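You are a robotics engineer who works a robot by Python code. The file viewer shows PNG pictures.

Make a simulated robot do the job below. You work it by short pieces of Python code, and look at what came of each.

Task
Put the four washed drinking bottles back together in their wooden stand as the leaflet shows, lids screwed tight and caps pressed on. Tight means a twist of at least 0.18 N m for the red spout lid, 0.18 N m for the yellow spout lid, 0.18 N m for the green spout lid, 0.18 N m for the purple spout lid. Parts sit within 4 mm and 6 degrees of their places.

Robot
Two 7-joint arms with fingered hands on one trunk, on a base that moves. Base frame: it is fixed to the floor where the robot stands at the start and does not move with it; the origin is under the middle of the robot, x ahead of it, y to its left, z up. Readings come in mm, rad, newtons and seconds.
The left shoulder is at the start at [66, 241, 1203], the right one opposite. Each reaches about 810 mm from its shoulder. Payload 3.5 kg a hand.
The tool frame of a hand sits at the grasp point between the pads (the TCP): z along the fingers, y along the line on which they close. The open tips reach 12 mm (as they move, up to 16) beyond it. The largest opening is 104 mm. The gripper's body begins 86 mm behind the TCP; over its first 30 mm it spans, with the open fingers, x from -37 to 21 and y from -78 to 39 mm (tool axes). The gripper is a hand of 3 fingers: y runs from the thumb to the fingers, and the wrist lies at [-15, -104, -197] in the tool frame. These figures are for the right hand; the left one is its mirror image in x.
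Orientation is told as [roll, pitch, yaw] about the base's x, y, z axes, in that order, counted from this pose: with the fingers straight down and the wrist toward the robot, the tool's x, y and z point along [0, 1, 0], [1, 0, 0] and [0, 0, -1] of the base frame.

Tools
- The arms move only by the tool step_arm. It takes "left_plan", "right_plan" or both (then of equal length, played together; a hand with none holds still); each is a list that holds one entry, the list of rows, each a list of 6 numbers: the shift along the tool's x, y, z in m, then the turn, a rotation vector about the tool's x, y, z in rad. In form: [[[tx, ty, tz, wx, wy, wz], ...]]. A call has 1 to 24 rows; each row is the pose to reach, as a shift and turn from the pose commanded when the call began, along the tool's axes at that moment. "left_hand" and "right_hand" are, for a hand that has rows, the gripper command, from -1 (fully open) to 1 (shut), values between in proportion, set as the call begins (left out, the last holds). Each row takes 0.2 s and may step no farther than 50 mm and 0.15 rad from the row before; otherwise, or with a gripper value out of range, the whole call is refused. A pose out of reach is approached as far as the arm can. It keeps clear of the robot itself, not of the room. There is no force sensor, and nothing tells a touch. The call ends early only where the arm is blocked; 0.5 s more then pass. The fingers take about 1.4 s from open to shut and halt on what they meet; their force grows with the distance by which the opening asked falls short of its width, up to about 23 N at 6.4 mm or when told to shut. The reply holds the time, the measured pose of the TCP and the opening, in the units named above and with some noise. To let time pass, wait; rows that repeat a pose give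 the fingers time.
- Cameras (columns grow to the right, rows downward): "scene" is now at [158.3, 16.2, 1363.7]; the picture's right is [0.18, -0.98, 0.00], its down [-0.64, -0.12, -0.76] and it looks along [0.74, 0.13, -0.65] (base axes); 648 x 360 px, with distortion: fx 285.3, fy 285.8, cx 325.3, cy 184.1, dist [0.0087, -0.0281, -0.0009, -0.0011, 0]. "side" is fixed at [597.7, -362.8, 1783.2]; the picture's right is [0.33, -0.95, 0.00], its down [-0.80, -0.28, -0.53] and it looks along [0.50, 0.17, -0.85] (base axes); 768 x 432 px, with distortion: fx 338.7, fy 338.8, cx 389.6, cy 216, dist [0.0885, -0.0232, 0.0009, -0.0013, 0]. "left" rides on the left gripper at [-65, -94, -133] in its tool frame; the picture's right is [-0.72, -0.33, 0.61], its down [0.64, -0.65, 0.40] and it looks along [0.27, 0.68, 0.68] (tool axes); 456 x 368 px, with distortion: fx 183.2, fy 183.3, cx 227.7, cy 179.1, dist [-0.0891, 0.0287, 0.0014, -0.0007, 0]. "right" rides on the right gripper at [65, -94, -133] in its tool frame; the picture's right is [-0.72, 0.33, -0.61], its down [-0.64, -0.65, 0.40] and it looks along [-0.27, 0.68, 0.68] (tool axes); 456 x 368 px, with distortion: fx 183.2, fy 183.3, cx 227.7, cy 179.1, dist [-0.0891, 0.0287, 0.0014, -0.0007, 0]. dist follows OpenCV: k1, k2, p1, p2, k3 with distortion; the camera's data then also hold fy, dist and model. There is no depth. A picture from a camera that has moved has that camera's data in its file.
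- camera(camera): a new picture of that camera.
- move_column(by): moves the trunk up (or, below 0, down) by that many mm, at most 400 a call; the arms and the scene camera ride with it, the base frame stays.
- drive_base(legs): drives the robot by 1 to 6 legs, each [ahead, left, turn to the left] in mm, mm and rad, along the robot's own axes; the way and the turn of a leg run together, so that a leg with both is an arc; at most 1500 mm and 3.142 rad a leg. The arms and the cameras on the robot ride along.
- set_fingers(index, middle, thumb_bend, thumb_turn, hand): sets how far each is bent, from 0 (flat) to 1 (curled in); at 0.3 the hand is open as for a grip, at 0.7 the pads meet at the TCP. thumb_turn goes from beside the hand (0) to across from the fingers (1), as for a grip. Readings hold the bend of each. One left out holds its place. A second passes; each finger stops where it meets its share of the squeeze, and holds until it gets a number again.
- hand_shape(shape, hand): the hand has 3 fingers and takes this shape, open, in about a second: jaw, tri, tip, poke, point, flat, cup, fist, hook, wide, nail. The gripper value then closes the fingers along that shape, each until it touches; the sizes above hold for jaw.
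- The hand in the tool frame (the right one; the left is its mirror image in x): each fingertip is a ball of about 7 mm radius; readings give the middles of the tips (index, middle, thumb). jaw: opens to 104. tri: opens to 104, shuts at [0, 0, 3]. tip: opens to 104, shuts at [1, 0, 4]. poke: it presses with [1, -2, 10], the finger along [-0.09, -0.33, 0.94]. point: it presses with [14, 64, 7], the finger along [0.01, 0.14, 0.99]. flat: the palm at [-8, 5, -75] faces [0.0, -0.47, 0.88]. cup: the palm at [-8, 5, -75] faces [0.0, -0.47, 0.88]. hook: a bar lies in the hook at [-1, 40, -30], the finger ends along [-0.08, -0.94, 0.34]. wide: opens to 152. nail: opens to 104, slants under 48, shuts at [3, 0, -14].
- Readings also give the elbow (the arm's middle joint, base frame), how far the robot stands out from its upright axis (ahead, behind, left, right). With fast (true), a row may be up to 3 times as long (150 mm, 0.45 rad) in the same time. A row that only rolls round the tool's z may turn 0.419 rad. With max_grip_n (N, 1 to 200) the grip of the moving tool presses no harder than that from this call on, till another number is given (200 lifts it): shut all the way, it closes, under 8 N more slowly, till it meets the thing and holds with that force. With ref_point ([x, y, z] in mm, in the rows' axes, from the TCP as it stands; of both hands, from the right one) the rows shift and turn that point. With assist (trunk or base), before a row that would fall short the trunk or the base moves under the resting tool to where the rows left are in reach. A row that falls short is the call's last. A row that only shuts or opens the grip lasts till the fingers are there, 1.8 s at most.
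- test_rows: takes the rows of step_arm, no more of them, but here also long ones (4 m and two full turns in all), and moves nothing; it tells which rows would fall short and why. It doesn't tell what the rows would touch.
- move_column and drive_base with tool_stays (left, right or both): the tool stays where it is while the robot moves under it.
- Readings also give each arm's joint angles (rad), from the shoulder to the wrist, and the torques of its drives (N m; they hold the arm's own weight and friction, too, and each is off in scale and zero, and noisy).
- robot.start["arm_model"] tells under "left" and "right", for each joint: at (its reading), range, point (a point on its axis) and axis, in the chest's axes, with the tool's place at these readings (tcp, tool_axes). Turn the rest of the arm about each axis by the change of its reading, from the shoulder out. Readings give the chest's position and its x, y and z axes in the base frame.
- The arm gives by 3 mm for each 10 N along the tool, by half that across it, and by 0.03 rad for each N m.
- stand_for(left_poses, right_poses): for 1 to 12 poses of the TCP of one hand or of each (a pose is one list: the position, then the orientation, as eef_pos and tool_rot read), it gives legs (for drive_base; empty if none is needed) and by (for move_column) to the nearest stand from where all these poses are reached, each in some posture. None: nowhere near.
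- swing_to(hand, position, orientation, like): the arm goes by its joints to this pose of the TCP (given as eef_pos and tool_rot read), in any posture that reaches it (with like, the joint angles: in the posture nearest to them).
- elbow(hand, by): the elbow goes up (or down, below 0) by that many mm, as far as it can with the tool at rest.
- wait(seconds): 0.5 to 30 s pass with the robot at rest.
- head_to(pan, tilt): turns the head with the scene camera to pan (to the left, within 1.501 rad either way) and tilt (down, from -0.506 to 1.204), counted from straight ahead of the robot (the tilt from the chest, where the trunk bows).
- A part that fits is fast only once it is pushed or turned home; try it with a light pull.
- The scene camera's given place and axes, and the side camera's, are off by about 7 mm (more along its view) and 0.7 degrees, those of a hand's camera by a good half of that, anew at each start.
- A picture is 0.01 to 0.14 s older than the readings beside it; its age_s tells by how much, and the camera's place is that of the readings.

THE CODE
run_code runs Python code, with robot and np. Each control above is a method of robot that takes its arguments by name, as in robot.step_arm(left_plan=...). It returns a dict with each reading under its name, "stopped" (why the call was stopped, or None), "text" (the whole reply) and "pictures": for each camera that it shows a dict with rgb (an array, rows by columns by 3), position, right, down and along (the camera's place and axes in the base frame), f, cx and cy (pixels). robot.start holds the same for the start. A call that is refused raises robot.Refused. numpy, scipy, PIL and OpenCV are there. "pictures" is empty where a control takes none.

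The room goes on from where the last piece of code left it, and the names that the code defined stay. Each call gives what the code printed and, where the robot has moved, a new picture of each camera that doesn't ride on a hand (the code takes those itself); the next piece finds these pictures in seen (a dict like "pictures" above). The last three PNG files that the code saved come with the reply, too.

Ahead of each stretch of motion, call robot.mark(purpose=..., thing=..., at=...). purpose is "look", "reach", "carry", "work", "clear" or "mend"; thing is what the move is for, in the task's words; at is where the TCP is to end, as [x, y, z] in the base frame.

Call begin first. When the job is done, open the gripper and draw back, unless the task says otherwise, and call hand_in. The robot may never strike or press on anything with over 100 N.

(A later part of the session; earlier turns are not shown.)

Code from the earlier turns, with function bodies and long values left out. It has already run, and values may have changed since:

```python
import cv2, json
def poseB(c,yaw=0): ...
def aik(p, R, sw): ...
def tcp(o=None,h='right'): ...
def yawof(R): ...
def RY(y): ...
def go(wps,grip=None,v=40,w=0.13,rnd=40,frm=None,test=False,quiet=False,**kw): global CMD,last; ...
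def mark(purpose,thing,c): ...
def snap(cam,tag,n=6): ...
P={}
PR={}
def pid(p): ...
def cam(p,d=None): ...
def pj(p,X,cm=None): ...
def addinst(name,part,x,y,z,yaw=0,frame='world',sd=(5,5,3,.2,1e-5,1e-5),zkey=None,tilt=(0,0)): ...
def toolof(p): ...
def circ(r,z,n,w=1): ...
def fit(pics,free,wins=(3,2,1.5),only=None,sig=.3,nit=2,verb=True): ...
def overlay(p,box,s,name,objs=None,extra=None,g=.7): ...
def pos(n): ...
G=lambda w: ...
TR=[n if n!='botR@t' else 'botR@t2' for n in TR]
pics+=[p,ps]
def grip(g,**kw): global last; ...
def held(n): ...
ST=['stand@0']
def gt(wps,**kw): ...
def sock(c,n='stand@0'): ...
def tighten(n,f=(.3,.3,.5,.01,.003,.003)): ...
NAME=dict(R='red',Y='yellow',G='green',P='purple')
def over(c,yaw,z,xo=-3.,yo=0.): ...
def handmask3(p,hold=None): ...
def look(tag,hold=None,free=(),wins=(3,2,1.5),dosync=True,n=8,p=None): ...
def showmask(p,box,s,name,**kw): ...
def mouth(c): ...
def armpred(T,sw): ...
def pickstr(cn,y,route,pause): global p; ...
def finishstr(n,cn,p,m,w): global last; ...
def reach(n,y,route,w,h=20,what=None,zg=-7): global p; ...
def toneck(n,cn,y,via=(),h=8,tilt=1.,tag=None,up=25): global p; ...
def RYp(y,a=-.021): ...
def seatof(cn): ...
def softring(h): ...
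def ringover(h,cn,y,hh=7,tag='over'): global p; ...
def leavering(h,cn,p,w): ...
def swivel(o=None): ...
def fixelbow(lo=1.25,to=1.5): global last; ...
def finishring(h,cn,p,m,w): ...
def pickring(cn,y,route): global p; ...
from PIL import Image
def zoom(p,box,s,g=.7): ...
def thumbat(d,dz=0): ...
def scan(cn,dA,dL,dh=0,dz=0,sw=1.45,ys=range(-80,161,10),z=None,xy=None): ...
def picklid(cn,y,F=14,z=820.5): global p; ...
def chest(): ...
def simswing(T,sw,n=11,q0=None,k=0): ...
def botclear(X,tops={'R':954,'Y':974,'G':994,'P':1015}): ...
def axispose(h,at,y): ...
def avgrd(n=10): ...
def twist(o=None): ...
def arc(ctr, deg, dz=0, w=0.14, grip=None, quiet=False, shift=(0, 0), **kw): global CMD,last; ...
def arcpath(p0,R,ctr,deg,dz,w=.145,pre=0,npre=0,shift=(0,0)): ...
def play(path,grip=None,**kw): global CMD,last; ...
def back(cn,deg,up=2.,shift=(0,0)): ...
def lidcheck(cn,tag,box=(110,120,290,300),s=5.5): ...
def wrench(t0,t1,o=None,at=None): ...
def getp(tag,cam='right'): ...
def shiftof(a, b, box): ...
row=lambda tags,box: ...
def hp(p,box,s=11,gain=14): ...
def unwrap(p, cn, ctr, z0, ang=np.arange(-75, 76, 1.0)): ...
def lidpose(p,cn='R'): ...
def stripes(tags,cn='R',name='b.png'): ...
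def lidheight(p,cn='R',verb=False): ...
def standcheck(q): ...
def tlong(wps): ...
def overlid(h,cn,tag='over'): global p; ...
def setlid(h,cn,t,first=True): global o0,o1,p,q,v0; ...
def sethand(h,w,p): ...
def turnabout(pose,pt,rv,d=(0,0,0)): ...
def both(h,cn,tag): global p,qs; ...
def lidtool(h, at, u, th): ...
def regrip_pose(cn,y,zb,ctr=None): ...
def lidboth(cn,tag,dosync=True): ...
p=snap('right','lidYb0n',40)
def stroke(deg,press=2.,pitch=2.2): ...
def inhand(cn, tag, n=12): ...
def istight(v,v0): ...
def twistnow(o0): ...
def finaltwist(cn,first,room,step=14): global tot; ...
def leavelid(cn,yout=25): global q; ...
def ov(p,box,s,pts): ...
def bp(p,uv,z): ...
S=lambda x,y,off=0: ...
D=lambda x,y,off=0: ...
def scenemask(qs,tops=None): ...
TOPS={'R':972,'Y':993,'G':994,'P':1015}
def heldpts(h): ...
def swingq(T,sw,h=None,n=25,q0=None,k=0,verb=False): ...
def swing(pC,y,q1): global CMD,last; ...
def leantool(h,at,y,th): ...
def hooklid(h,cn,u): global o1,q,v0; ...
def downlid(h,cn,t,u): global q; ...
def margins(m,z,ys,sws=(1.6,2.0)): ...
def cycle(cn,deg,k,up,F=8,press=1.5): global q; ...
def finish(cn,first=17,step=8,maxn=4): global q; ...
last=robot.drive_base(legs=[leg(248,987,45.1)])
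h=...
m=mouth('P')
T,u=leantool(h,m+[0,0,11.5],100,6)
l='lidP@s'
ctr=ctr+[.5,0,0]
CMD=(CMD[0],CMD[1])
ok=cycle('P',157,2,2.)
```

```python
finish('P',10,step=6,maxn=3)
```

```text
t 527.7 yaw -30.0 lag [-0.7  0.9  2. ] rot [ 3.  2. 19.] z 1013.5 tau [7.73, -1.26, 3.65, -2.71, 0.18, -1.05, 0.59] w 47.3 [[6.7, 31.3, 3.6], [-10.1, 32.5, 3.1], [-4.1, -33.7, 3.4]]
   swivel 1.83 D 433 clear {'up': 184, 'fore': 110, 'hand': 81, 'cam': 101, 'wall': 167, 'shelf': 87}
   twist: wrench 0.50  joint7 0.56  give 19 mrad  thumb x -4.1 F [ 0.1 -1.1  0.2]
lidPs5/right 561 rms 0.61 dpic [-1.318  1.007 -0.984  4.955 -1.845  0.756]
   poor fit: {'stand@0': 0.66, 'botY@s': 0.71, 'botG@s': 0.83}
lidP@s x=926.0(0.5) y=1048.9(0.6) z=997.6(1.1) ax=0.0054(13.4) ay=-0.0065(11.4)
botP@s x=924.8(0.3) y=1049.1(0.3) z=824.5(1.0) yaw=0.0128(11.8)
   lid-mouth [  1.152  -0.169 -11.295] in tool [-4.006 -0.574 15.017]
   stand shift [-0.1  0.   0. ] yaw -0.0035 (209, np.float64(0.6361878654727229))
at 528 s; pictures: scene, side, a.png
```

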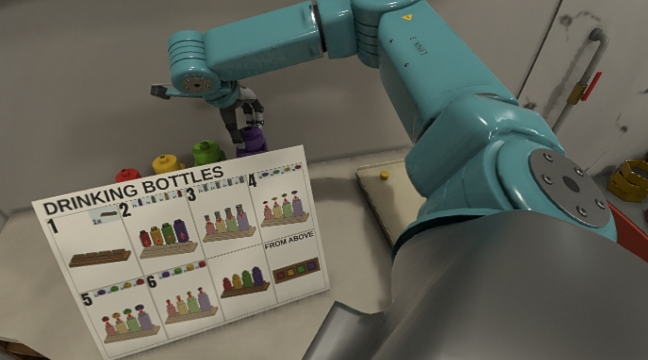

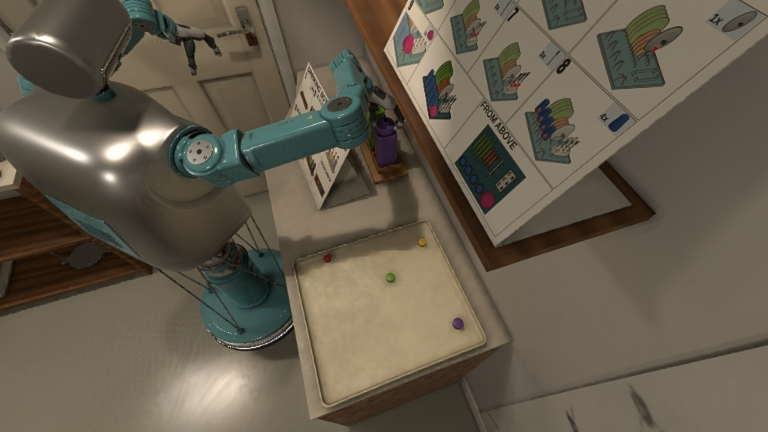

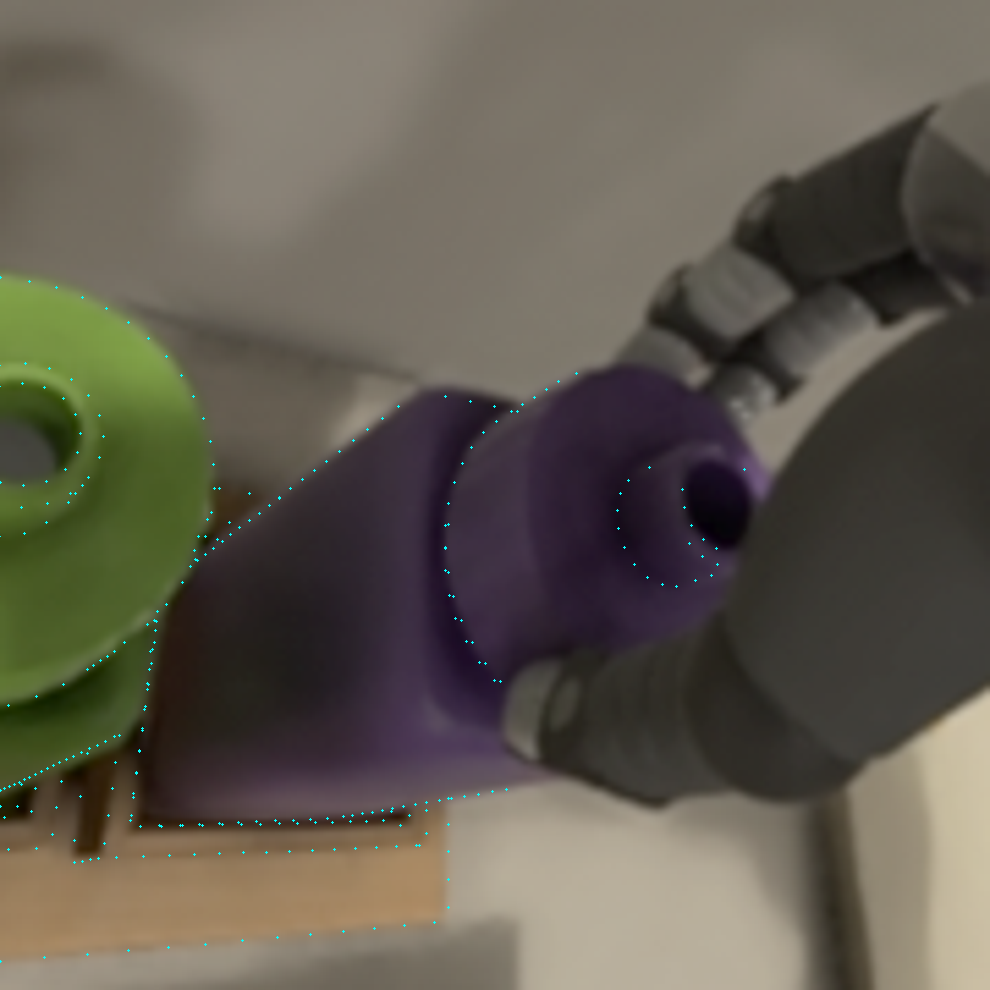

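```python
mark('clear','purple spout lid',[922,1005,1066]);grip(G(2*P['lidP.ro']+17))
p0=CMD[0].copy();y0=yawof(CMD[1]);gt([(p0+[0,0,38],y0+4),(p0+[-2,-12,50],y0+22),((921,1000,1066),30)],v=30,rnd=15)
for cn in'RYGP':tighten('lid%s@s'%cn,(1.5,1.5,1,.01,.008,.008));tighten('bot%s@s'%cn,(1.5,1.5,.3,.04,1e-5,1e-5))
q=look('lidPout',free=['lidP@s','botP@s'],wins=(4,3,2,1.5),n=20);pics.append(q);overlay(q,(110,90,290,290),5,'a.png',g=.7);TOPS['P']=1033
Rk,pk=chest();c=pos('capR@t')
for y in(0,20,40,60,80):
    T=(over(c,y,820),RY(y));out=[]
    for sw in np.arange(-.2,2.9,.2):
        for k,s in enumerate(aik(Rk.T@(T[0]-pk),Rk.T@T[1],sw)):
            if s[1]>.08:out.append('%.1f/%d:%.2f'%(sw,k,s[1]))
    print(y,out)
```

```text
grip t 529.0 w 76.8 [[5.4, 45.1, 4.1], [-11.1, 46.7, 4.1], [0.3, -46.6, 2.5]] None
t 531.7 stop None tcp [ 920.2 1000.5 1066.6] yaw 30.0 z-axis [-0.005  0.001 -1.   ] w 76.8 elbow [ 712.  687. 1224.] base [247.4 982.2] 45.1 chest z 1207.8
   q [ 2.204  1.48  -1.92   1.895  1.253 -1.208  0.731] tau [ 6.   -5.8   5.59 -1.11 -0.24  0.28  0.16]
   swivel 1.43 D 386 clear {'up': 253, 'fore': 160, 'hand': 109, 'cam': 114, 'wall': 157, 'shelf': 75}
lidPout/right 909 rms 0.43 dpic [-0.521 -1.219 -1.321 -1.154  1.554 -1.004]
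lidP@s x=925.3(0.4) y=1048.6(0.2) z=999.4(0.5) yaw=-0.0000(10.0) ax=0.0049(6.2) ay=-0.0120(6.1)
botP@s x=924.9(0.4) y=1047.9(0.3) z=824.5(1.0) yaw=-0.0324(10.9)
   sync: actual-cmd [-0.91  0.77  1.28] [ 0.6  5.2 -2.9]  reading-actual [ 0.08 -0.26 -0.68]
0 []
20 ['1.0/0:0.09', '1.0/1:0.09', '1.2/0:0.09', '1.2/1:0.09']
40 ['0.2/0:0.10', '0.2/1:0.10', '0.4/0:0.09', '0.4/1:0.09', '0.6/0:0.11', '0.6/1:0.11', '0.8/0:0.16', '0.8/1:0.16', '1.0/0:0.18', '1.0/1:0.18', '1.2/0:0.17', '1.2/1:0.17', '2.8/2:0.10', '2.8/3:0.10']
60 ['0.4/0:0.13', '0.4/1:0.13', '0.6/0:0.25', '0.6/1:0.25', '0.8/0:0.28', '0.8/1:0.28', '1.0/0:0.28', '1.0/1:0.28', '1.2/0:0.18', '1.2/1:0.18', '2.4/3:0.15', '2.6/3:0.17', '2.8/2:0.23', '2.8/3:0.24']
80 ['0.6/0:0.15', '0.6/1:0.15', '0.8/0:0.33', '0.8/1:0.33', '1.0/0:0.34', '1.0/1:0.34', '1.2/0:0.19', '1.2/1:0.19', '2.2/2:0.15', '2.2/3:0.15', '2.4/2:0.15', '2.4/3:0.24', '2.6/3:0.29', '2.8/3:0.37']
at 532 s; pictures: scene, side, a.png
```

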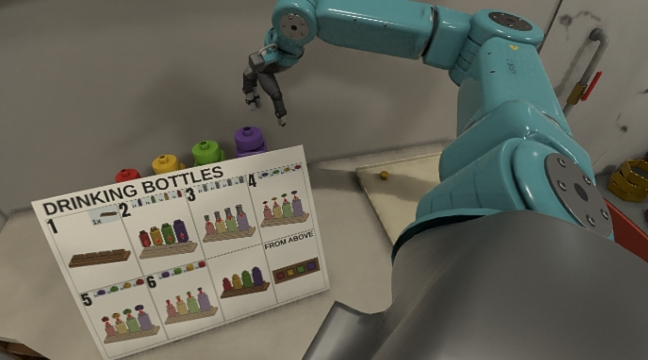

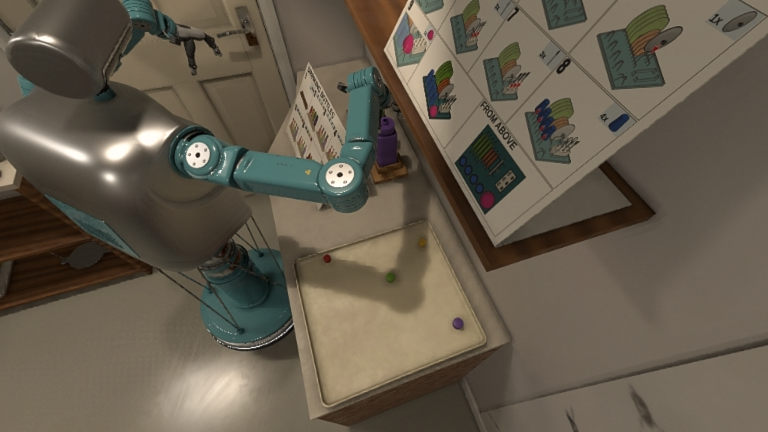

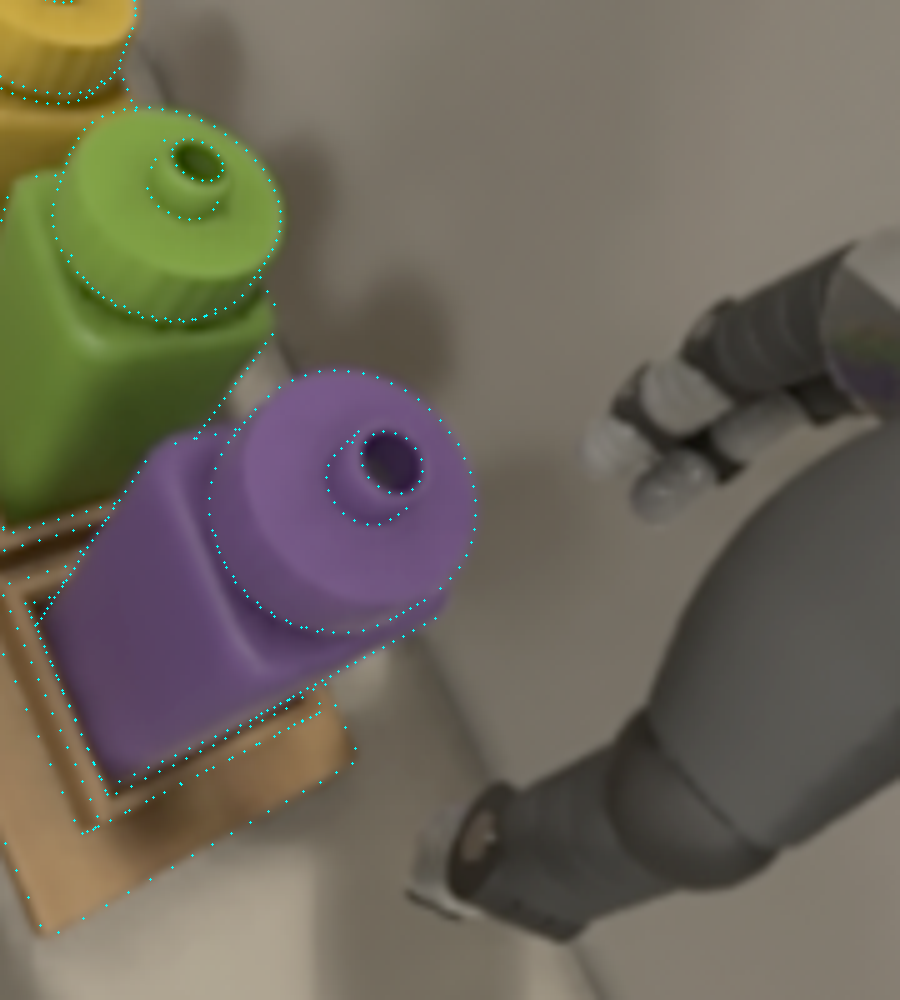

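```python
standcheck(q)
qs=snap('scene','lidPout',30);qs['objs']=['lidR@s','lidY@s','lidG@s','lidP@s','botG@s','botP@s'];qs['mask']=scenemask(qs)
sets={'lidRout':'R','lidYs1':'R','lidYs3':'R','lidYs3a':'R','lidYs4':'R','lidYs5':'R','lidYout':'RY','lidGs1':'RY','lidGs3':'RY','lidGs4':'RY','lidGs5':'RY','lidGout':'RYG','lidPover':'RYG','lidPs2':'RYG','lidPs3':'RYG','lidPb3':'RYG','lidPs4':'RYG','lidPout':'RYGP'}
pl=[]
for tg,cs in sets.items():
    x=dict(getp(tg));x['tag']=tg+'J';x['objs']=['stand@0']+['bot%s@s'%c for c in cs]+['lid%s@s'%c for c in cs]
    # parts that have moved since only hide what is behind them
    mk=handmask3(getp(tg)).astype('u1')
    for c_ in 'RYGP':
        if c_ not in cs:
            m_=mouth(c_);a_=P['bot%s.a'%c_]+3;X=np.array([[m_[0]+i*a_,m_[1]+j*a_,z] for i in(-1,1) for j in(-1,1) for z in(850,m_[2]-15)]);X=np.r_[X,circ(a_,0,16)[0]+m_+[0,0,26 if 'lid'+c_ in tg else 6]]
            o_,Rc_=cam(getp(tg))
            if ((X-o_)@Rc_[2]).min()>20:cv2.fillConvexPoly(mk,cv2.convexHull(np.clip(pj(getp(tg),X),-900,1400).astype('i4')),1)
    x['mask']=mk.astype(bool);pl.append(x)
    for k in[k for k in P if k.startswith(pid(getp(tg))+'.')]:
        k2=pid(x)+k[len(pid(getp(tg))):];P[k2]=P[k];PR[k2]=PR[k]
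L4=['lid%s@s'%c for c in'RYGP'];before={n:pos(n) for n in L4}
for n in L4:P[n+'.ax']=P[n+'.ay']=0;tighten(n,(2,2,2,.01,.004,.004))
fr=tuple(pid(x)+'.' for x in pl+[qs])+tuple(n+'.' for n in L4)+tuple('bot%s@s.%s'%(c,k) for c in'RYGP' for k in('x','y','yaw'))+tuple('lid%s.%s'%(c,k) for c in'RYGP' for k in('H','rs','rsi','ro','hb'))
st=fit(pl+[qs],lambda k:k.startswith(fr),wins=(2.5,1.5),verb=False)
for c in'RYGP':n='lid%s@s'%c;print(c,pos(n).round(2),(pos(n)-before[n]).round(2),'bottle',pos('bot%s@s'%c)[:2].round(1),'yaw %.3f'%P['bot%s@s.yaw'%c],'socket',np.round(sock('RYGP'.index(c))[:2],1) if True else '',{k:round(float(P['lid%s.%s'%(c,k)]),2) for k in('H','hb','ro','rs','rsi')})
print(np.mean([v[1] for v in st.values()]))
```

```text
stand shift [0. 1. 0.] yaw 0.0007 (368, np.float64(0.33043247194170927))
Traceback (most recent call last):
  File "code179", line 21, in <module>
    for c in'RYGP':n='lid%s@s'%c;print(c,pos(n).round(2),(pos(n)-before[n]).round(2),'bottle',pos('bot%s@s'%c)[:2].round(1),'yaw %.3f'%P['bot%s@s.yaw'%c],'socket',np.round(sock('RYGP'.index(c))[:2],1) if True else '',{k:round(float(P['lid%s.%s'%(c,k)]),2) for k in('H','hb','ro','rs','rsi')})
                                                                                                                                                                            ~~~~^^^^^^^^^^^^^^^^^
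  File "code41", line 5, in sock
    def sock(c,n='stand@0'): return np.r_[(pos(n)+RZ(P[n+'.yaw'])@[0,P['stand.y'+c],0])[:2],824.]
                                                                       ~~~~~~~~~^~
TypeError: can only concatenate str (not "int") to str
at 532 s; pictures: none, as the robot has not moved
```

```python
for c in'RYGP':n='lid%s@s'%c;print(c,pos(n).round(2),(pos(n)-before[n]).round(2),'bottle',pos('bot%s@s'%c)[:2].round(1),'yaw %.3f'%P['bot%s@s.yaw'%c],'socket',sock(c)[:2].round(1),{k:round(float(P['lid%s.%s'%(c,k)]),2) for k in('H','hb','ro','rs','rsi')})
print(np.mean([v[1] for v in st.values()]),{k:round(float(v),2) for k,v in P.items() if k.startswith('stand')})
for x in pl+[qs]:print(x['tag'],np.array([P[pid(x)+'.'+k] for k in('tx','ty','tz')]).round(1),end='; ')
overlay(qs,(100,110,290,190),6,'a.png',g=.7)
```

```text
R [ 929.5  1319.74  936.58] [ 0.34  0.22 -0.68] bottle [ 929.4 1319.7] yaw -0.081 socket [ 929.5 1319.7] {'H': 33.84, 'hb': 20.73, 'ro': 22.55, 'rs': 7.22, 'rsi': 4.37}
Y [ 928.46 1234.37  956.56] [ 1.04  0.05 -2.34] bottle [ 928.6 1234.4] yaw -0.035 socket [ 928.7 1234.5] {'H': 33.88, 'hb': 21.27, 'ro': 25.03, 'rs': 8.35, 'rsi': 5.44}
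G [ 927.73 1143.84  976.63] [ 1.57 -0.22 -2.73] bottle [ 928.4 1144.3] yaw -0.009 socket [ 927.8 1143.9] {'H': 33.93, 'hb': 20.93, 'ro': 27.62, 'rs': 9.36, 'rsi': 6.56}
P [ 926.52 1048.25  996.98] [ 1.17 -0.34 -2.4 ] bottle [ 925.1 1047.5] yaw -0.031 socket [ 926.8 1048.3] {'H': 33.31, 'hb': 20.43, 'ro': 30.31, 'rs': 10.24, 'rsi': 7.47}
0.5154266289316894 {'stand.w': 64.76, 'stand.l0': -198.85, 'stand.l1': 200.68, 'stand.hb': 18.41, 'stand.H': 51.62, 'stand.t': 7.16, 'stand.sR': 28.14, 'stand.yR': 141.5, 'stand.sY': 30.98, 'stand.yY': 56.29, 'stand.sG': 33.5, 'stand.yG': -34.28, 'stand.sP': 35.98, 'stand.yP': -129.89, 'stand@0.x': 928.14, 'stand@0.y': 1178.19, 'stand@0.z': 802.0, 'stand@0.yaw': -0.01, 'stand@0.ax': 0.0, 'stand@0.ay': 0.0, 'stand.c': 1.79, 'stand.hc': 7.66}
lidRoutJ [ 0.6  0.2 -0.3]; lidYs1J [-0.   0.   0.8]; lidYs3J [-0.4 -0.3  0.6]; lidYs3aJ [-0.7  0.4  0.6]; lidYs4J [-0.3 -1.2  0.5]; lidYs5J [-0.9  0.6  0.8]; lidYoutJ [-0.1 -0.8  0.4]; lidGs1J [ 0.1  0.4 -0.1]; lidGs3J [ 0.1 -0.2 -0.5]; lidGs4J [-0.2 -1.1  0.5]; lidGs5J [-1.8 -0.1  0.4]; lidGoutJ [-0.6 -0.3  0.7]; lidPoverJ [0.9 0.4 0.9]; lidPs2J [-0.3 -0.2  0.5]; lidPs3J [-0.9  0.1 -0.2]; lidPb3J [ 0.2 -0.7  0.1]; lidPs4J [-1.3 -0.2 -0.5]; lidPoutJ [-0.1 -0.1 -0.5]; lidPout [-0.1  0.2 -0.4];
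at 532 s; pictures: a.png
```

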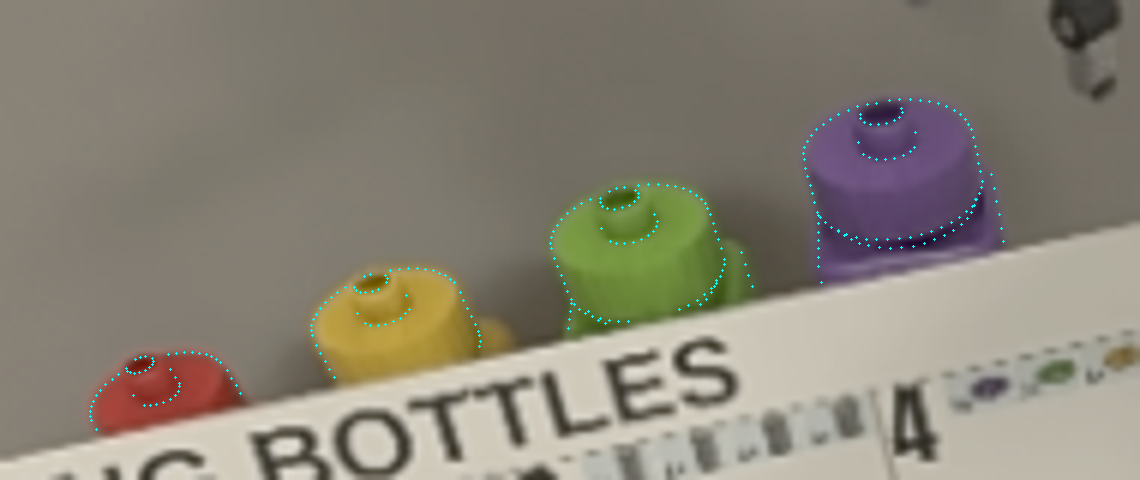

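```python
def topview(p,A0,A1,L0,L1,z,s=2.):
    A,L=np.meshgrid(np.arange(A1,A0,-1/s),np.arange(L1,L0,-1/s),indexing='ij');u=pj(p,np.c_[A.ravel(),L.ravel(),np.full(A.size,z)])
    im=cv2.remap(p['rgb'],u[:,0].reshape(A.shape).astype('f4'),u[:,1].reshape(A.shape).astype('f4'),cv2.INTER_CUBIC)
    for a in range(A0-A0%20+20,A1,20):cv2.line(im,(0,int((A1-a)*s)),(12,int((A1-a)*s)),(255,0,0));cv2.putText(im,str(a),(14,int((A1-a)*s)+4),0,.35,(255,0,0))
    for l in range(L0-L0%20+20,L1,20):cv2.line(im,(int((L1-l)*s),0),(int((L1-l)*s),12),(255,0,0));cv2.putText(im,str(l),(int((L1-l)*s)-10,24),0,.33,(255,0,0))
    return im
sd=snap('side','tray9',20)
Image.fromarray(np.concatenate([topview(sd,860,1020,360,810,816,2.6),topview(getp('lidYpre'),860,1020,360,810,816,2.6)],0)).save('a.png')
Image.fromarray(topview(getp('lidGpre'),500,720,660,830,816,3.5)).save('b.png')
```

```text
at 532 s; pictures: a.png, b.png
```

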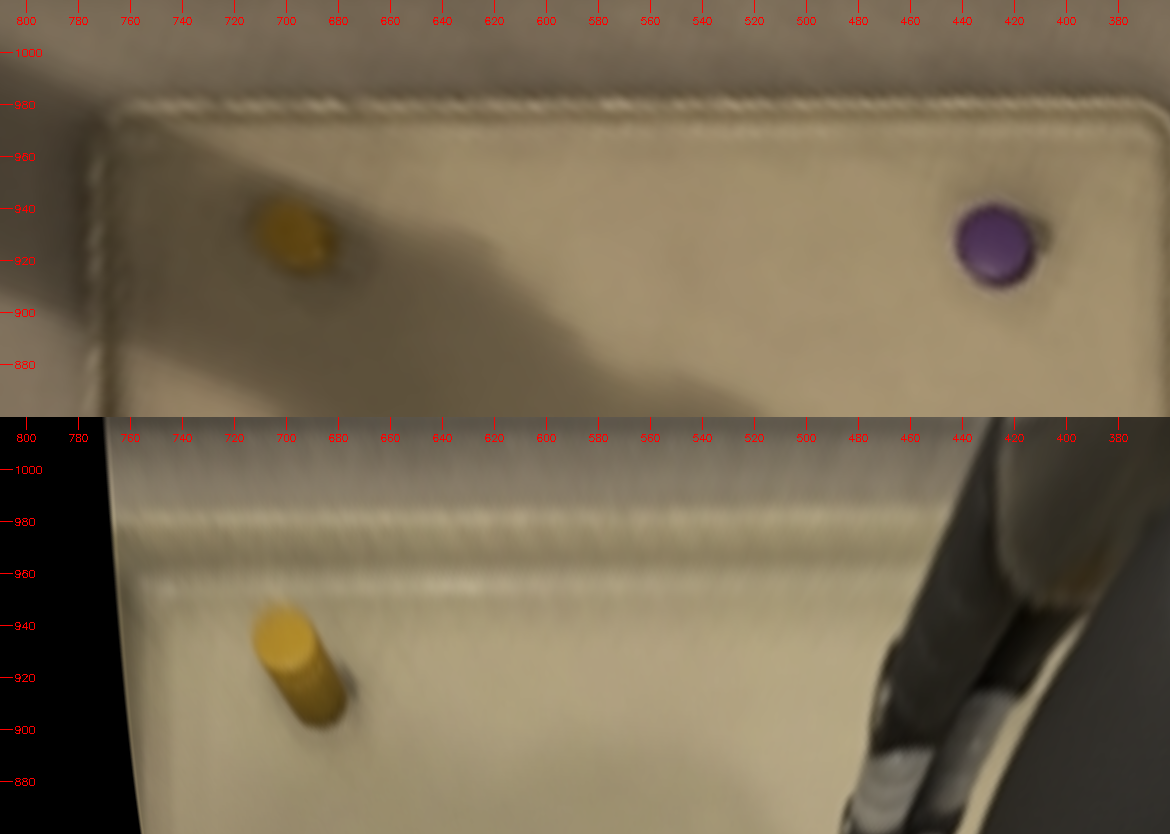

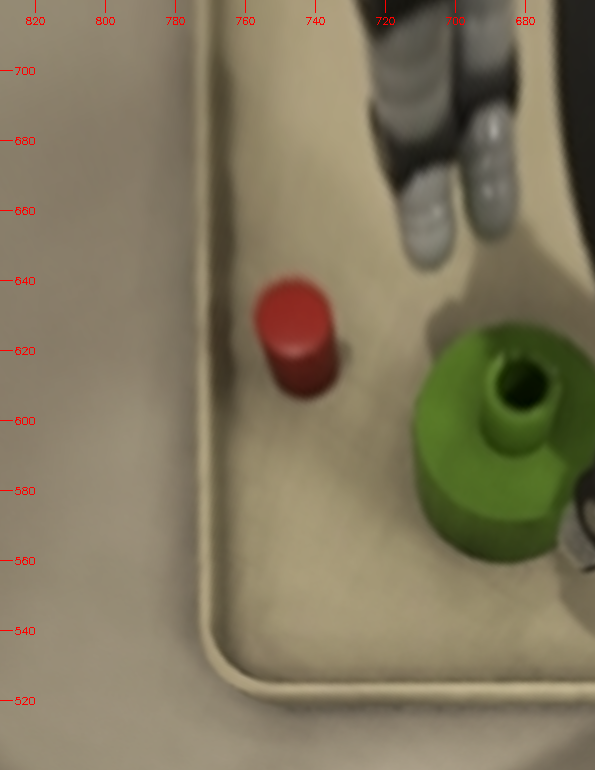

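```python
Rk,pk=chest();c=pos('capR@t')
def bestsol(T,dp=(0,0,0)):
    b=[]
    for sw in np.arange(-.6,3.1,.1):
        for k,s in enumerate(aik(Rk.T@(T[0]-pk-dp),Rk.T@T[1],sw)):b.append((s[1],sw,k,s[0]))
    return max(b,key=lambda a:a[0]) if b else None
for dp in((0,0,0),(0,0,40),(0,0,80),(0,50,0),(0,85,0),(-50,0,0),(-40,50,0)):
    print(dp)
    for y in(-15,0,10):
        b=bestsol((over(c,y,819.5),RY(y)),dp);print('    ',y,'margin %.2f sw %.1f k %d'%b[:3],b[3].round(2))
f=lambda v:[float(a) for a in v]
print(robot.stand_for(right_poses=[f(poseB(over(c,0,819.5),0)),f(poseB(over(c,0,870),0)),f(poseB(over(mouth('R'),45,972),np.radians(45)))])['text'][:400])
```

```text
(0, 0, 0)
     -15 margin -0.05 sw -0.6 k 0 [ 0.66 -0.45  2.21  2.57  0.39 -1.6  -1.05]
     0 margin -0.00 sw -0.6 k 0 [ 0.66 -0.29  2.28  2.52  0.43 -1.86 -1.34]
     10 margin 0.04 sw -0.5 k 0 [ 0.57 -0.27  2.22  2.47  0.49 -1.97 -1.39]
(0, 0, 40)
     -15 margin 0.08 sw 1.0 k 0 [-0.9  -0.27  0.68  2.43  0.13 -0.88  0.54]
     0 margin 0.13 sw 1.1 k 0 [-0.92 -0.27  0.77  2.39  0.48 -0.79  0.1 ]
     10 margin 0.16 sw 1.2 k 0 [-0.96 -0.2   0.78  2.35  0.68 -0.75 -0.13]
(0, 0, 80)
     -15 margin 0.22 sw 1.1 k 0 [-0.93 -0.16  0.56  2.29 -0.02 -0.77  0.74]
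     0 margin 0.21 sw 1.2 k 0 [-0.94 -0.17  0.64  2.25  0.34 -0.65  0.25]
     10 margin 0.22 sw 1.2 k 0 [-0.92 -0.18  0.72  2.22  0.64 -0.65 -0.15]
(0, 50, 0)
     -15 margin 0.05 sw -0.6 k 0 [ 0.64 -0.18  2.3   2.47  0.36 -1.78 -1.18]
     0 margin 0.11 sw -0.3 k 0 [ 0.39 -0.24  2.16  2.4   0.56 -1.86 -1.14]
     10 margin 0.17 sw 1.2 k 0 [-0.97 -0.23  1.05  2.35  1.   -0.88 -0.33]
(0, 85, 0)
     -15 margin 0.13 sw -0.6 k 0 [ 0.59 -0.04  2.33  2.38  0.33 -1.85 -1.23]
     0 margin 0.19 sw -0.1 k 0 [ 0.2  -0.21  2.08  2.3   0.67 -1.8  -1.02]
     10 margin 0.19 sw 1.2 k 0 [-0.96 -0.2   1.14  2.25  1.14 -0.91 -0.45]
(-50, 0, 0)
     -15 margin 0.01 sw 0.3 k 0 [-0.38 -0.38  1.12  2.5   0.3  -1.28  0.03]
     0 margin 0.06 sw -0.6 k 0 [ 0.55 -0.32  1.98  2.45  0.34 -1.74 -1.12]
     10 margin 0.10 sw -0.6 k 0 [ 0.55 -0.24  2.01  2.41  0.37 -1.88 -1.28]
(-40, 50, 0)
     -15 margin 0.09 sw -0.6 k 0 [ 0.57 -0.22  2.09  2.42  0.28 -1.68 -1.01]
     0 margin 0.16 sw -0.4 k 0 [ 0.4  -0.19  2.02  2.35  0.45 -1.81 -1.08]
     10 margin 0.21 sw 0.9 k 0 [-0.75 -0.16  1.16  2.3   0.93 -1.08 -0.33]
legs: [[75.0, 75.0, 0.0]]
by: -100.0
at 532 s; pictures: scene, side
```

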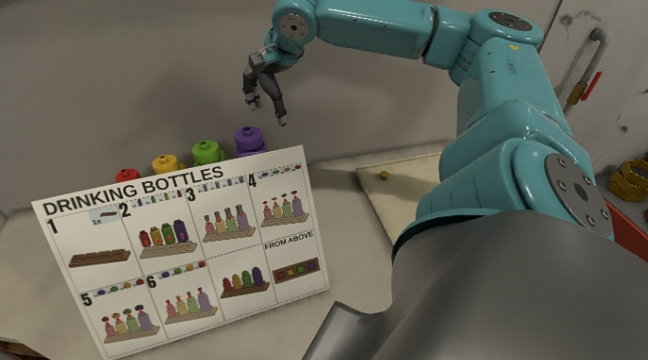

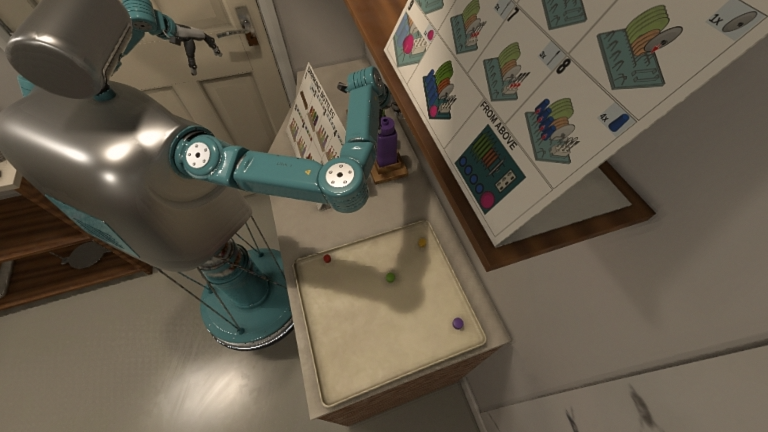

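```python
def pickcap(cn,y,z=818.8,F=200):
    global p
    n='cap%s@t'%cn;c=pos(n);o0=last
    go([(over(c,y,z+4,-2.5,0),RYp(y,-.01)),(over(c,y,z,-2.5,0),RYp(y,-.01))],v=8,rnd=1);print('lag',tcp()[0]-CMD[0])
    p=look(n[:-2]+'low',dosync=False);v=toolof(p)[1].T@(c-toolof(p)[0]);print('cap in tool',v)
    if abs(v[0]+2.5)>1.8 or abs(v[2]-14.5)>1.3:
        d=toolof(p)[1]@(v-[-2.5,0,14.5]);go([(CMD[0]+.9*d,CMD[1])],v=3);p=look(n[:-2]+'low',dosync=False);v=toolof(p)[1].T@(c-toolof(p)[0]);print('cap in tool',v)
    grip(1.0,max_grip_n=F);mark('carry',NAME[cn]+' cap',pos('lid%s@s'%cn)+[0,0,36])
    go([(CMD[0]+[0,0,40],CMD[1])],v=14);print(last['right_fingertips'])
    h='cap%s@h'%cn;addinst(h,'cap'+cn,v[0],v[1],v[2],frame='hand',sd=(2,2,.8,.01,.05,.05),tilt=(0.01,0));TR.remove(n)
    p=look(h[:-2]+'lift',h,wins=(4,3,2,1.5),n=16);showmask(p,(185,175,265,250),11,'a.png');return h
print({k:round(float(v),2) for k,v in P.items() if k.startswith('cap') and '@' not in k and '/' not in k})
y=35;n='capY@t'
d=reach(n,y,[((920,900,1050),35)],2*P['capY.ro']+13,h=20,what='yellow cap',zg=0)
if d<3.5:h=pickcap('Y',y,F=12)
```

```text
{'capR.ro': 10.97, 'capR.H': 16.06, 'capY.ro': 12.09, 'capY.H': 14.84, 'capG.ro': 13.35, 'capG.H': 14.93, 'capP.ro': 14.11, 'capP.H': 14.59}
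t 534.4 stop None tcp [927.5 698.7 838.6] yaw 35.2 z-axis [ 0.    -0.002 -1.   ] w 36.3 elbow [ 575.  606. 1090.] base [247.4 982.2] 45.1 chest z 1206.4
   q [ 2.417  2.175 -2.29   1.395  1.546 -0.85  -0.586] tau [ 0.56 -8.82  4.78  0.89  0.45  0.34  0.11]
   swivel 1.27 D 482 clear {'up': 297, 'fore': 282, 'hand': 273, 'cam': 227, 'wall': 145, 'shelf': 288}
capYpre/right 73 rms 0.43 dpic [-0.447 -0.175 -0.144  1.159 -1.408  0.018]
capY@t x=931.2(0.5) y=698.7(0.4) z=804.4(1.0)
   sync: actual-cmd [ 0.17 -1.86  0.1 ] [-1.6  1.5  3.9]  reading-actual [-0.78 -0.04 -0.72]
moved [1.428 0.601 0.   ]
t 535.7 stop None tcp [931.7 701.6 817.4] yaw 34.7 z-axis [ 0.011  0.007 -1.   ] w 36.3 elbow [ 581.  608. 1081.] base [247.4 982.2] 45.1 chest z 1206.4
   q [ 2.475  2.182 -2.374  1.347  1.559 -0.794 -0.623] tau [ 0.37 -9.34  4.84  1.47  0.39  0.3   0.17]
lag [ 1.883  0.832 -1.4  ]
capYlow/right 54 rms 0.43 dpic [-0.798 -0.51   0.441  0.456 -1.359 -0.501]
cap in tool [-3.319 -1.525 14.264]
   grip t 537.2 w 18.7 [[6.0, 15.0, 3.2], [-11.3, 16.1, 3.6], [0.7, -14.8, 1.8]] None
t 538.5 stop None tcp [931.1 700.7 857.5] yaw 34.7 z-axis [ 0.011  0.007 -1.   ] w 18.0 elbow [ 575.  600. 1096.] base [247.4 982.2] 45.1 chest z 1206.4
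   q [ 2.374  2.168 -2.234  1.433  1.55  -0.859 -0.548] tau [ 0.28 -9.41  4.97  1.1   0.48  0.24  0.15]
[[6.8, 15.1, 4.1], [-10.6, 15.4, 3.5], [0.7, -15.5, 2.7]]
capYlift/right 72 rms 0.42 dpic [ 0.232  0.095 -0.027 -0.097  0.693  0.307]
capY@h x=-3.3(0.4) y=1.4(0.9) z=13.9(0.8) ax=0.0203(49.1) ay=-0.0034(48.5)
   held pts,rms (6, np.float64(0.5374100611256054))
   sync: actual-cmd [ 0.22  0.39 -0.34] [ 1.5 -2.5 -6.3]  reading-actual [ 1.06 -0.48 -0.96]
at 539 s; pictures: scene, side, b.png, a.png
```

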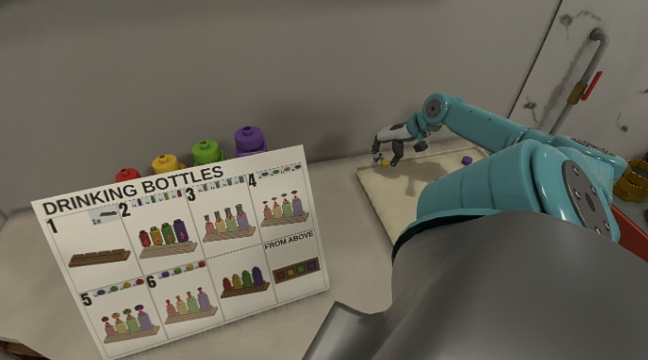

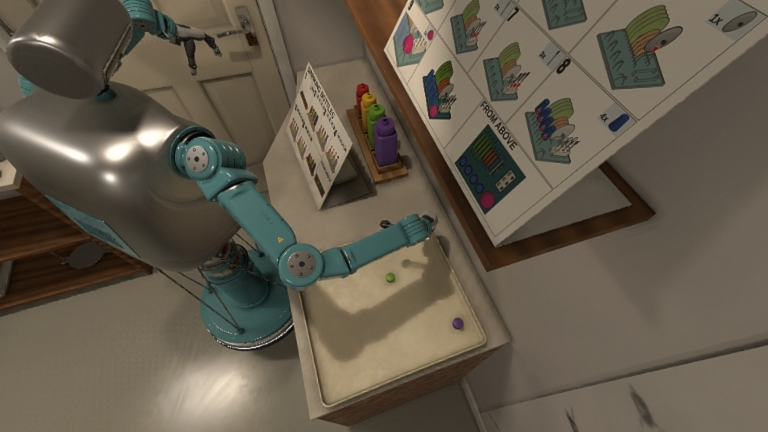

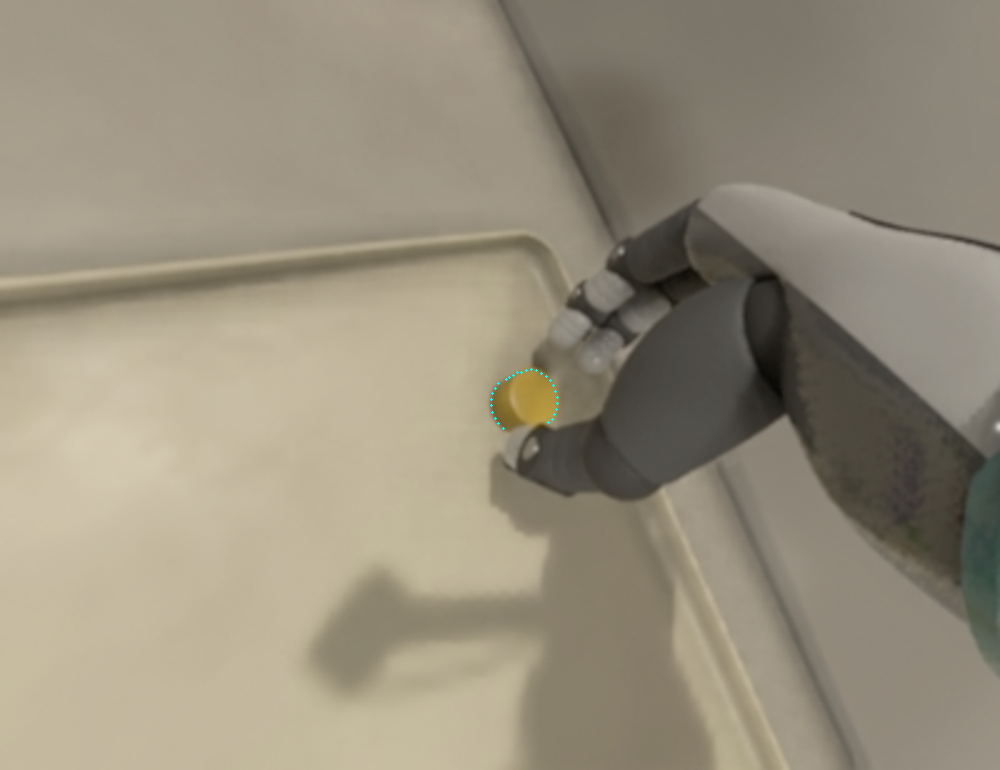

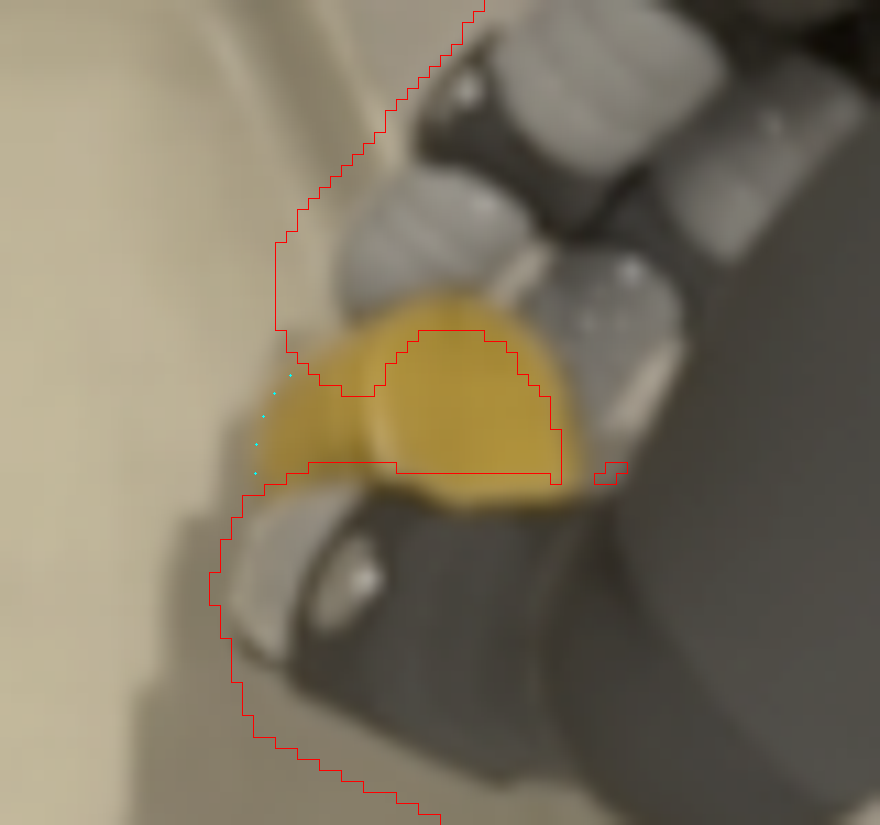

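```python
import inspect
p=snap('right','capYlift2',24)
Image.fromarray(zoom(p,(180,170,270,255),11,.7)).save('a.png')
Image.fromarray(zoom(p,(0,0,456,368),2,.7)).save('b.png')
print({k:round(float(v),2) for k,v in P.items() if k.startswith('cap') and '@' not in k})
print({k:round(float(v),2) for k,v in P.items() if k.startswith('lid') and '@' not in k})
print({k:round(float(v),3) for k,v in P.items() if k.startswith('capY@h')})
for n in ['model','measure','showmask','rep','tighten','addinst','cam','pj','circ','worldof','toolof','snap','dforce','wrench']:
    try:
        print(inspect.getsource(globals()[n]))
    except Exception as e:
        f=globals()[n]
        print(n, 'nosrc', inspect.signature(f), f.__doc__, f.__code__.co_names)
```

```text
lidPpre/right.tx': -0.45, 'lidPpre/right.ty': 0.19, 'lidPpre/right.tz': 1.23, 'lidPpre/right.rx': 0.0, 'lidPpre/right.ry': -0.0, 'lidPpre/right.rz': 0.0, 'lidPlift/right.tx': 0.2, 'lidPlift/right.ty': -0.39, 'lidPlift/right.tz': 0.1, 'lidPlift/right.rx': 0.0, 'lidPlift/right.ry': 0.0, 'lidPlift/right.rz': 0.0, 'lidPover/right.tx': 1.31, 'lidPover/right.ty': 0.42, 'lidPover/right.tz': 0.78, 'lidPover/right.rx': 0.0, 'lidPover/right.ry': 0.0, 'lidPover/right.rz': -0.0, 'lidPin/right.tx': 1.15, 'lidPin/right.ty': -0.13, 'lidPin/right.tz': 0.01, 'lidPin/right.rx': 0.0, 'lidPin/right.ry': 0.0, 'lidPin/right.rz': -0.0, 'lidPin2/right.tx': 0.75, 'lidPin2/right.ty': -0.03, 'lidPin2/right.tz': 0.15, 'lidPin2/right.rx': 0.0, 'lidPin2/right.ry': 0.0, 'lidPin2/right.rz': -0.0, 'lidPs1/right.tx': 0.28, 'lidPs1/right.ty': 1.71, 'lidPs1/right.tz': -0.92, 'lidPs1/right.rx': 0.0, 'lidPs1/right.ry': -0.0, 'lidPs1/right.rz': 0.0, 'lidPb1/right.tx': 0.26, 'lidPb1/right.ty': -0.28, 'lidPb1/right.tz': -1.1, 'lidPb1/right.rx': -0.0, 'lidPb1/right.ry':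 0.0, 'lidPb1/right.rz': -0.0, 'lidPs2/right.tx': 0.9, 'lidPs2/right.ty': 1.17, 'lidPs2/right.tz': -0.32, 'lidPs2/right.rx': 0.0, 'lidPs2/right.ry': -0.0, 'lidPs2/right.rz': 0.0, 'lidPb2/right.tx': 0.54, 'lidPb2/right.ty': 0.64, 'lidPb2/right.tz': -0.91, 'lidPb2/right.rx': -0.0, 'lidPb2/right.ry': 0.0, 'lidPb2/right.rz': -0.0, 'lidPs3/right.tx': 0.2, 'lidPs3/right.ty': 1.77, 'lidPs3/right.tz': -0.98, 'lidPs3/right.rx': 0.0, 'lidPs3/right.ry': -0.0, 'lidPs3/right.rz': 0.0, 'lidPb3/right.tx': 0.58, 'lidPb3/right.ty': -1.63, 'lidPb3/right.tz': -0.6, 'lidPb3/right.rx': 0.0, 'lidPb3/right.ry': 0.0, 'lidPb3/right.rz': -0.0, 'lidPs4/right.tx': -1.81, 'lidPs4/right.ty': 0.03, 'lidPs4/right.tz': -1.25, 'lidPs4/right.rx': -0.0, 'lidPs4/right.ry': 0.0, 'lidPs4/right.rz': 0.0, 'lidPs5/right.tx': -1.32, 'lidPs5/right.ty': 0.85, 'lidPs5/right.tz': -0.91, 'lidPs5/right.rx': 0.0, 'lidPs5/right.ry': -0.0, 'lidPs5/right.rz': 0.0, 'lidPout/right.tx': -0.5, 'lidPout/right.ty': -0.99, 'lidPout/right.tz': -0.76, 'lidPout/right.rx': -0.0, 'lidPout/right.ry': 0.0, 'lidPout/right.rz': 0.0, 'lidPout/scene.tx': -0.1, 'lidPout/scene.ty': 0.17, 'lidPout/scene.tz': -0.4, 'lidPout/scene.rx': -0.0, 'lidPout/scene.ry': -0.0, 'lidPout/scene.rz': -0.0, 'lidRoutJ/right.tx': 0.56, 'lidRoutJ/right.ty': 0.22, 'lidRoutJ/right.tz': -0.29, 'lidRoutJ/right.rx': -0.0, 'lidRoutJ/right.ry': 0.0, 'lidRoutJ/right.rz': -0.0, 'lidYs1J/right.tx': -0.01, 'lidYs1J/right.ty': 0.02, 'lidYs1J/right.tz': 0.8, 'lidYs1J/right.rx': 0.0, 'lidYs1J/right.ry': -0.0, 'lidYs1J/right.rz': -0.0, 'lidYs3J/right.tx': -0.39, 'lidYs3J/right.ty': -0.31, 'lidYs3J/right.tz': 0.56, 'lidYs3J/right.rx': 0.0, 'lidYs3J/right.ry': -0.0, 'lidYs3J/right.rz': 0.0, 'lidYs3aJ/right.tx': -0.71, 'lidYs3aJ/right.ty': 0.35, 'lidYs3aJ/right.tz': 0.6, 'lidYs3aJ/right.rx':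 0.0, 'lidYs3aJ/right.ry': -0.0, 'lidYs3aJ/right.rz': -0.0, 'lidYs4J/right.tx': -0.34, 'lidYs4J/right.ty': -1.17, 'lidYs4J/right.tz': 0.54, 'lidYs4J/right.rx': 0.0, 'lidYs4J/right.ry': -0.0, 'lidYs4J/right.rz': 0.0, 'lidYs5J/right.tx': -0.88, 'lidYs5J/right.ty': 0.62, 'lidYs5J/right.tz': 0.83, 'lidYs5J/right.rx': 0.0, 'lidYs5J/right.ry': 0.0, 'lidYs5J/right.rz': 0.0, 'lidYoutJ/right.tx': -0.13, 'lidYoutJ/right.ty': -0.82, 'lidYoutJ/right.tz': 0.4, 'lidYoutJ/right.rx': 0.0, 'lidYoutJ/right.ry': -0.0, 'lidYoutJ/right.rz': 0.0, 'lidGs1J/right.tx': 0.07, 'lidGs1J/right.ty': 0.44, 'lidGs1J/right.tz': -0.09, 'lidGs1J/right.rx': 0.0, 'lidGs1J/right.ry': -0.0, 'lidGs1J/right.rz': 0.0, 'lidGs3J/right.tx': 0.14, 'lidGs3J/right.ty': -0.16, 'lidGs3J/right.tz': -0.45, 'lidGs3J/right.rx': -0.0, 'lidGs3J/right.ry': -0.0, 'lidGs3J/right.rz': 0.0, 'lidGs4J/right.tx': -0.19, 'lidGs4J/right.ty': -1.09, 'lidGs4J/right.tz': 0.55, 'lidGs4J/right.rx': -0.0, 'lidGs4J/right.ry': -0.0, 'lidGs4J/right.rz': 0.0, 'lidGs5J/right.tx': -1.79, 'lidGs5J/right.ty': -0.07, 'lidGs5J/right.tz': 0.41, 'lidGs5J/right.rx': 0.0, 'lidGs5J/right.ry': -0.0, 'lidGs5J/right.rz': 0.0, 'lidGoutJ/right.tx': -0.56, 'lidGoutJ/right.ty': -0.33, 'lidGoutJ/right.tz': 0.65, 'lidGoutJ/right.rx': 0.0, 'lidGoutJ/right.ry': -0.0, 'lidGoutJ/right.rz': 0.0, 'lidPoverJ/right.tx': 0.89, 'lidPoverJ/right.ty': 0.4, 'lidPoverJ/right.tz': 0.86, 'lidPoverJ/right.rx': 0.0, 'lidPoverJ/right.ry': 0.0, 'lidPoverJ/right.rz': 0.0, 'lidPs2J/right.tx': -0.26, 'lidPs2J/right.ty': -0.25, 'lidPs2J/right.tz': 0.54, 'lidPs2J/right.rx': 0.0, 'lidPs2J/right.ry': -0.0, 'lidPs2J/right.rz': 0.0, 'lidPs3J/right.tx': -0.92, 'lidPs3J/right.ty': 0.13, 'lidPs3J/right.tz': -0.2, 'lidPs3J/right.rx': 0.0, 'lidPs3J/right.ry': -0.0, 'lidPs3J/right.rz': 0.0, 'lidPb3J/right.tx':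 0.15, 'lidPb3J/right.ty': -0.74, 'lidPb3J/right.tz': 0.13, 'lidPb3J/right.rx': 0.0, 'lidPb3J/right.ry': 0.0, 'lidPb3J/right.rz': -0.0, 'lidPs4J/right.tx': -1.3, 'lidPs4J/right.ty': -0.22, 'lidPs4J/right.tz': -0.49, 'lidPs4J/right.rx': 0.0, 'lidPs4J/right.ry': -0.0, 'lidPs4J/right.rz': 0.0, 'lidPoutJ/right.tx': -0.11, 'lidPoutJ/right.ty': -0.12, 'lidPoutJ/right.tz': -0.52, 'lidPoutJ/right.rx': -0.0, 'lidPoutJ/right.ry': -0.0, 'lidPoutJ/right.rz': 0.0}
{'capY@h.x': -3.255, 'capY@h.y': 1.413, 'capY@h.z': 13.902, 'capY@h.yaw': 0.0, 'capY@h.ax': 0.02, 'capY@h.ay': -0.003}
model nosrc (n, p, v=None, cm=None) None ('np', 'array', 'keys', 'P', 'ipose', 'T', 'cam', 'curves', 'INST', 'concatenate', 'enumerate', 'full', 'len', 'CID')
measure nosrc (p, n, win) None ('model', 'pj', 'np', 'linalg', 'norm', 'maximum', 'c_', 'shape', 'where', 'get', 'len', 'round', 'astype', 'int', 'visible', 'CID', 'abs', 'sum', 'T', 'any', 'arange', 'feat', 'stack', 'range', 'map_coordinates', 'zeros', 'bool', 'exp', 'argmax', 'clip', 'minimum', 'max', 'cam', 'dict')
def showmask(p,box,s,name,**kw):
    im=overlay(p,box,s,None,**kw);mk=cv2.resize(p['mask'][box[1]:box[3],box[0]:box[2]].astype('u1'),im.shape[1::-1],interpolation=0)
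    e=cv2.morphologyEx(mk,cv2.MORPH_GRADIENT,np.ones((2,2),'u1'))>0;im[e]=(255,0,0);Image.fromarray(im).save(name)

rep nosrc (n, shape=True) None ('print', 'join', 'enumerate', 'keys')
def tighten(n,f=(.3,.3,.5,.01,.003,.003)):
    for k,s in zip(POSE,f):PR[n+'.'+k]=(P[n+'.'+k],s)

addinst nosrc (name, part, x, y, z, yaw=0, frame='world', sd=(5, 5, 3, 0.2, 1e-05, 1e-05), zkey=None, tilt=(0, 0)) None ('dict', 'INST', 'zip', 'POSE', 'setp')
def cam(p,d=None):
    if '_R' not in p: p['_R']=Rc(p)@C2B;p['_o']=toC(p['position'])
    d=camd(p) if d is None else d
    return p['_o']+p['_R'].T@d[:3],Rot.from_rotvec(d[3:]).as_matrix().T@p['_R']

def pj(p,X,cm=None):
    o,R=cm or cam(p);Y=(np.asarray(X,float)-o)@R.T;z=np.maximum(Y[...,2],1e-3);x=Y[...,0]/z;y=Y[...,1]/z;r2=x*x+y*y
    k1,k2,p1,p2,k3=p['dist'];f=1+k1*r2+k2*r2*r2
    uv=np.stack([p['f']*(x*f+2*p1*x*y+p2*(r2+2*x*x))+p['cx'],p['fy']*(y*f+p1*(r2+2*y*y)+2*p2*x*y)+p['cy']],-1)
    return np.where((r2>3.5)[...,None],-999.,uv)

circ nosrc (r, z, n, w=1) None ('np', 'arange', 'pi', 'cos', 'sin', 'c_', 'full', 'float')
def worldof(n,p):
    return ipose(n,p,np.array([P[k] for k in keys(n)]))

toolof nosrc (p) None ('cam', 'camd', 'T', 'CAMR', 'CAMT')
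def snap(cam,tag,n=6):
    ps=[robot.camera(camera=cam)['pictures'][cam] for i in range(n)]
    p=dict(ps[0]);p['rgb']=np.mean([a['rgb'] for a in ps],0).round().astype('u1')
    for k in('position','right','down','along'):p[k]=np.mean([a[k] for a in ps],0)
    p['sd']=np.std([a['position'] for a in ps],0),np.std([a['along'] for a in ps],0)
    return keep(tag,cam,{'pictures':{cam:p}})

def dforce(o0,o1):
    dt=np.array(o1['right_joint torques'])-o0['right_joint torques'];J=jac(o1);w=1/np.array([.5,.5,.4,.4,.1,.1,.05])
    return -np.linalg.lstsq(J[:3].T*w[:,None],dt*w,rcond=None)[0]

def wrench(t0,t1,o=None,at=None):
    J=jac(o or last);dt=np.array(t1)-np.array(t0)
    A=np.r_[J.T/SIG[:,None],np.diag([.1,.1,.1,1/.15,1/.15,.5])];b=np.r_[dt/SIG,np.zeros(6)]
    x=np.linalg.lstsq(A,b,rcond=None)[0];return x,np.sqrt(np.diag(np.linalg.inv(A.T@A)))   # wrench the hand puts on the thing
at 539 s; pictures: a.png, b.png
```

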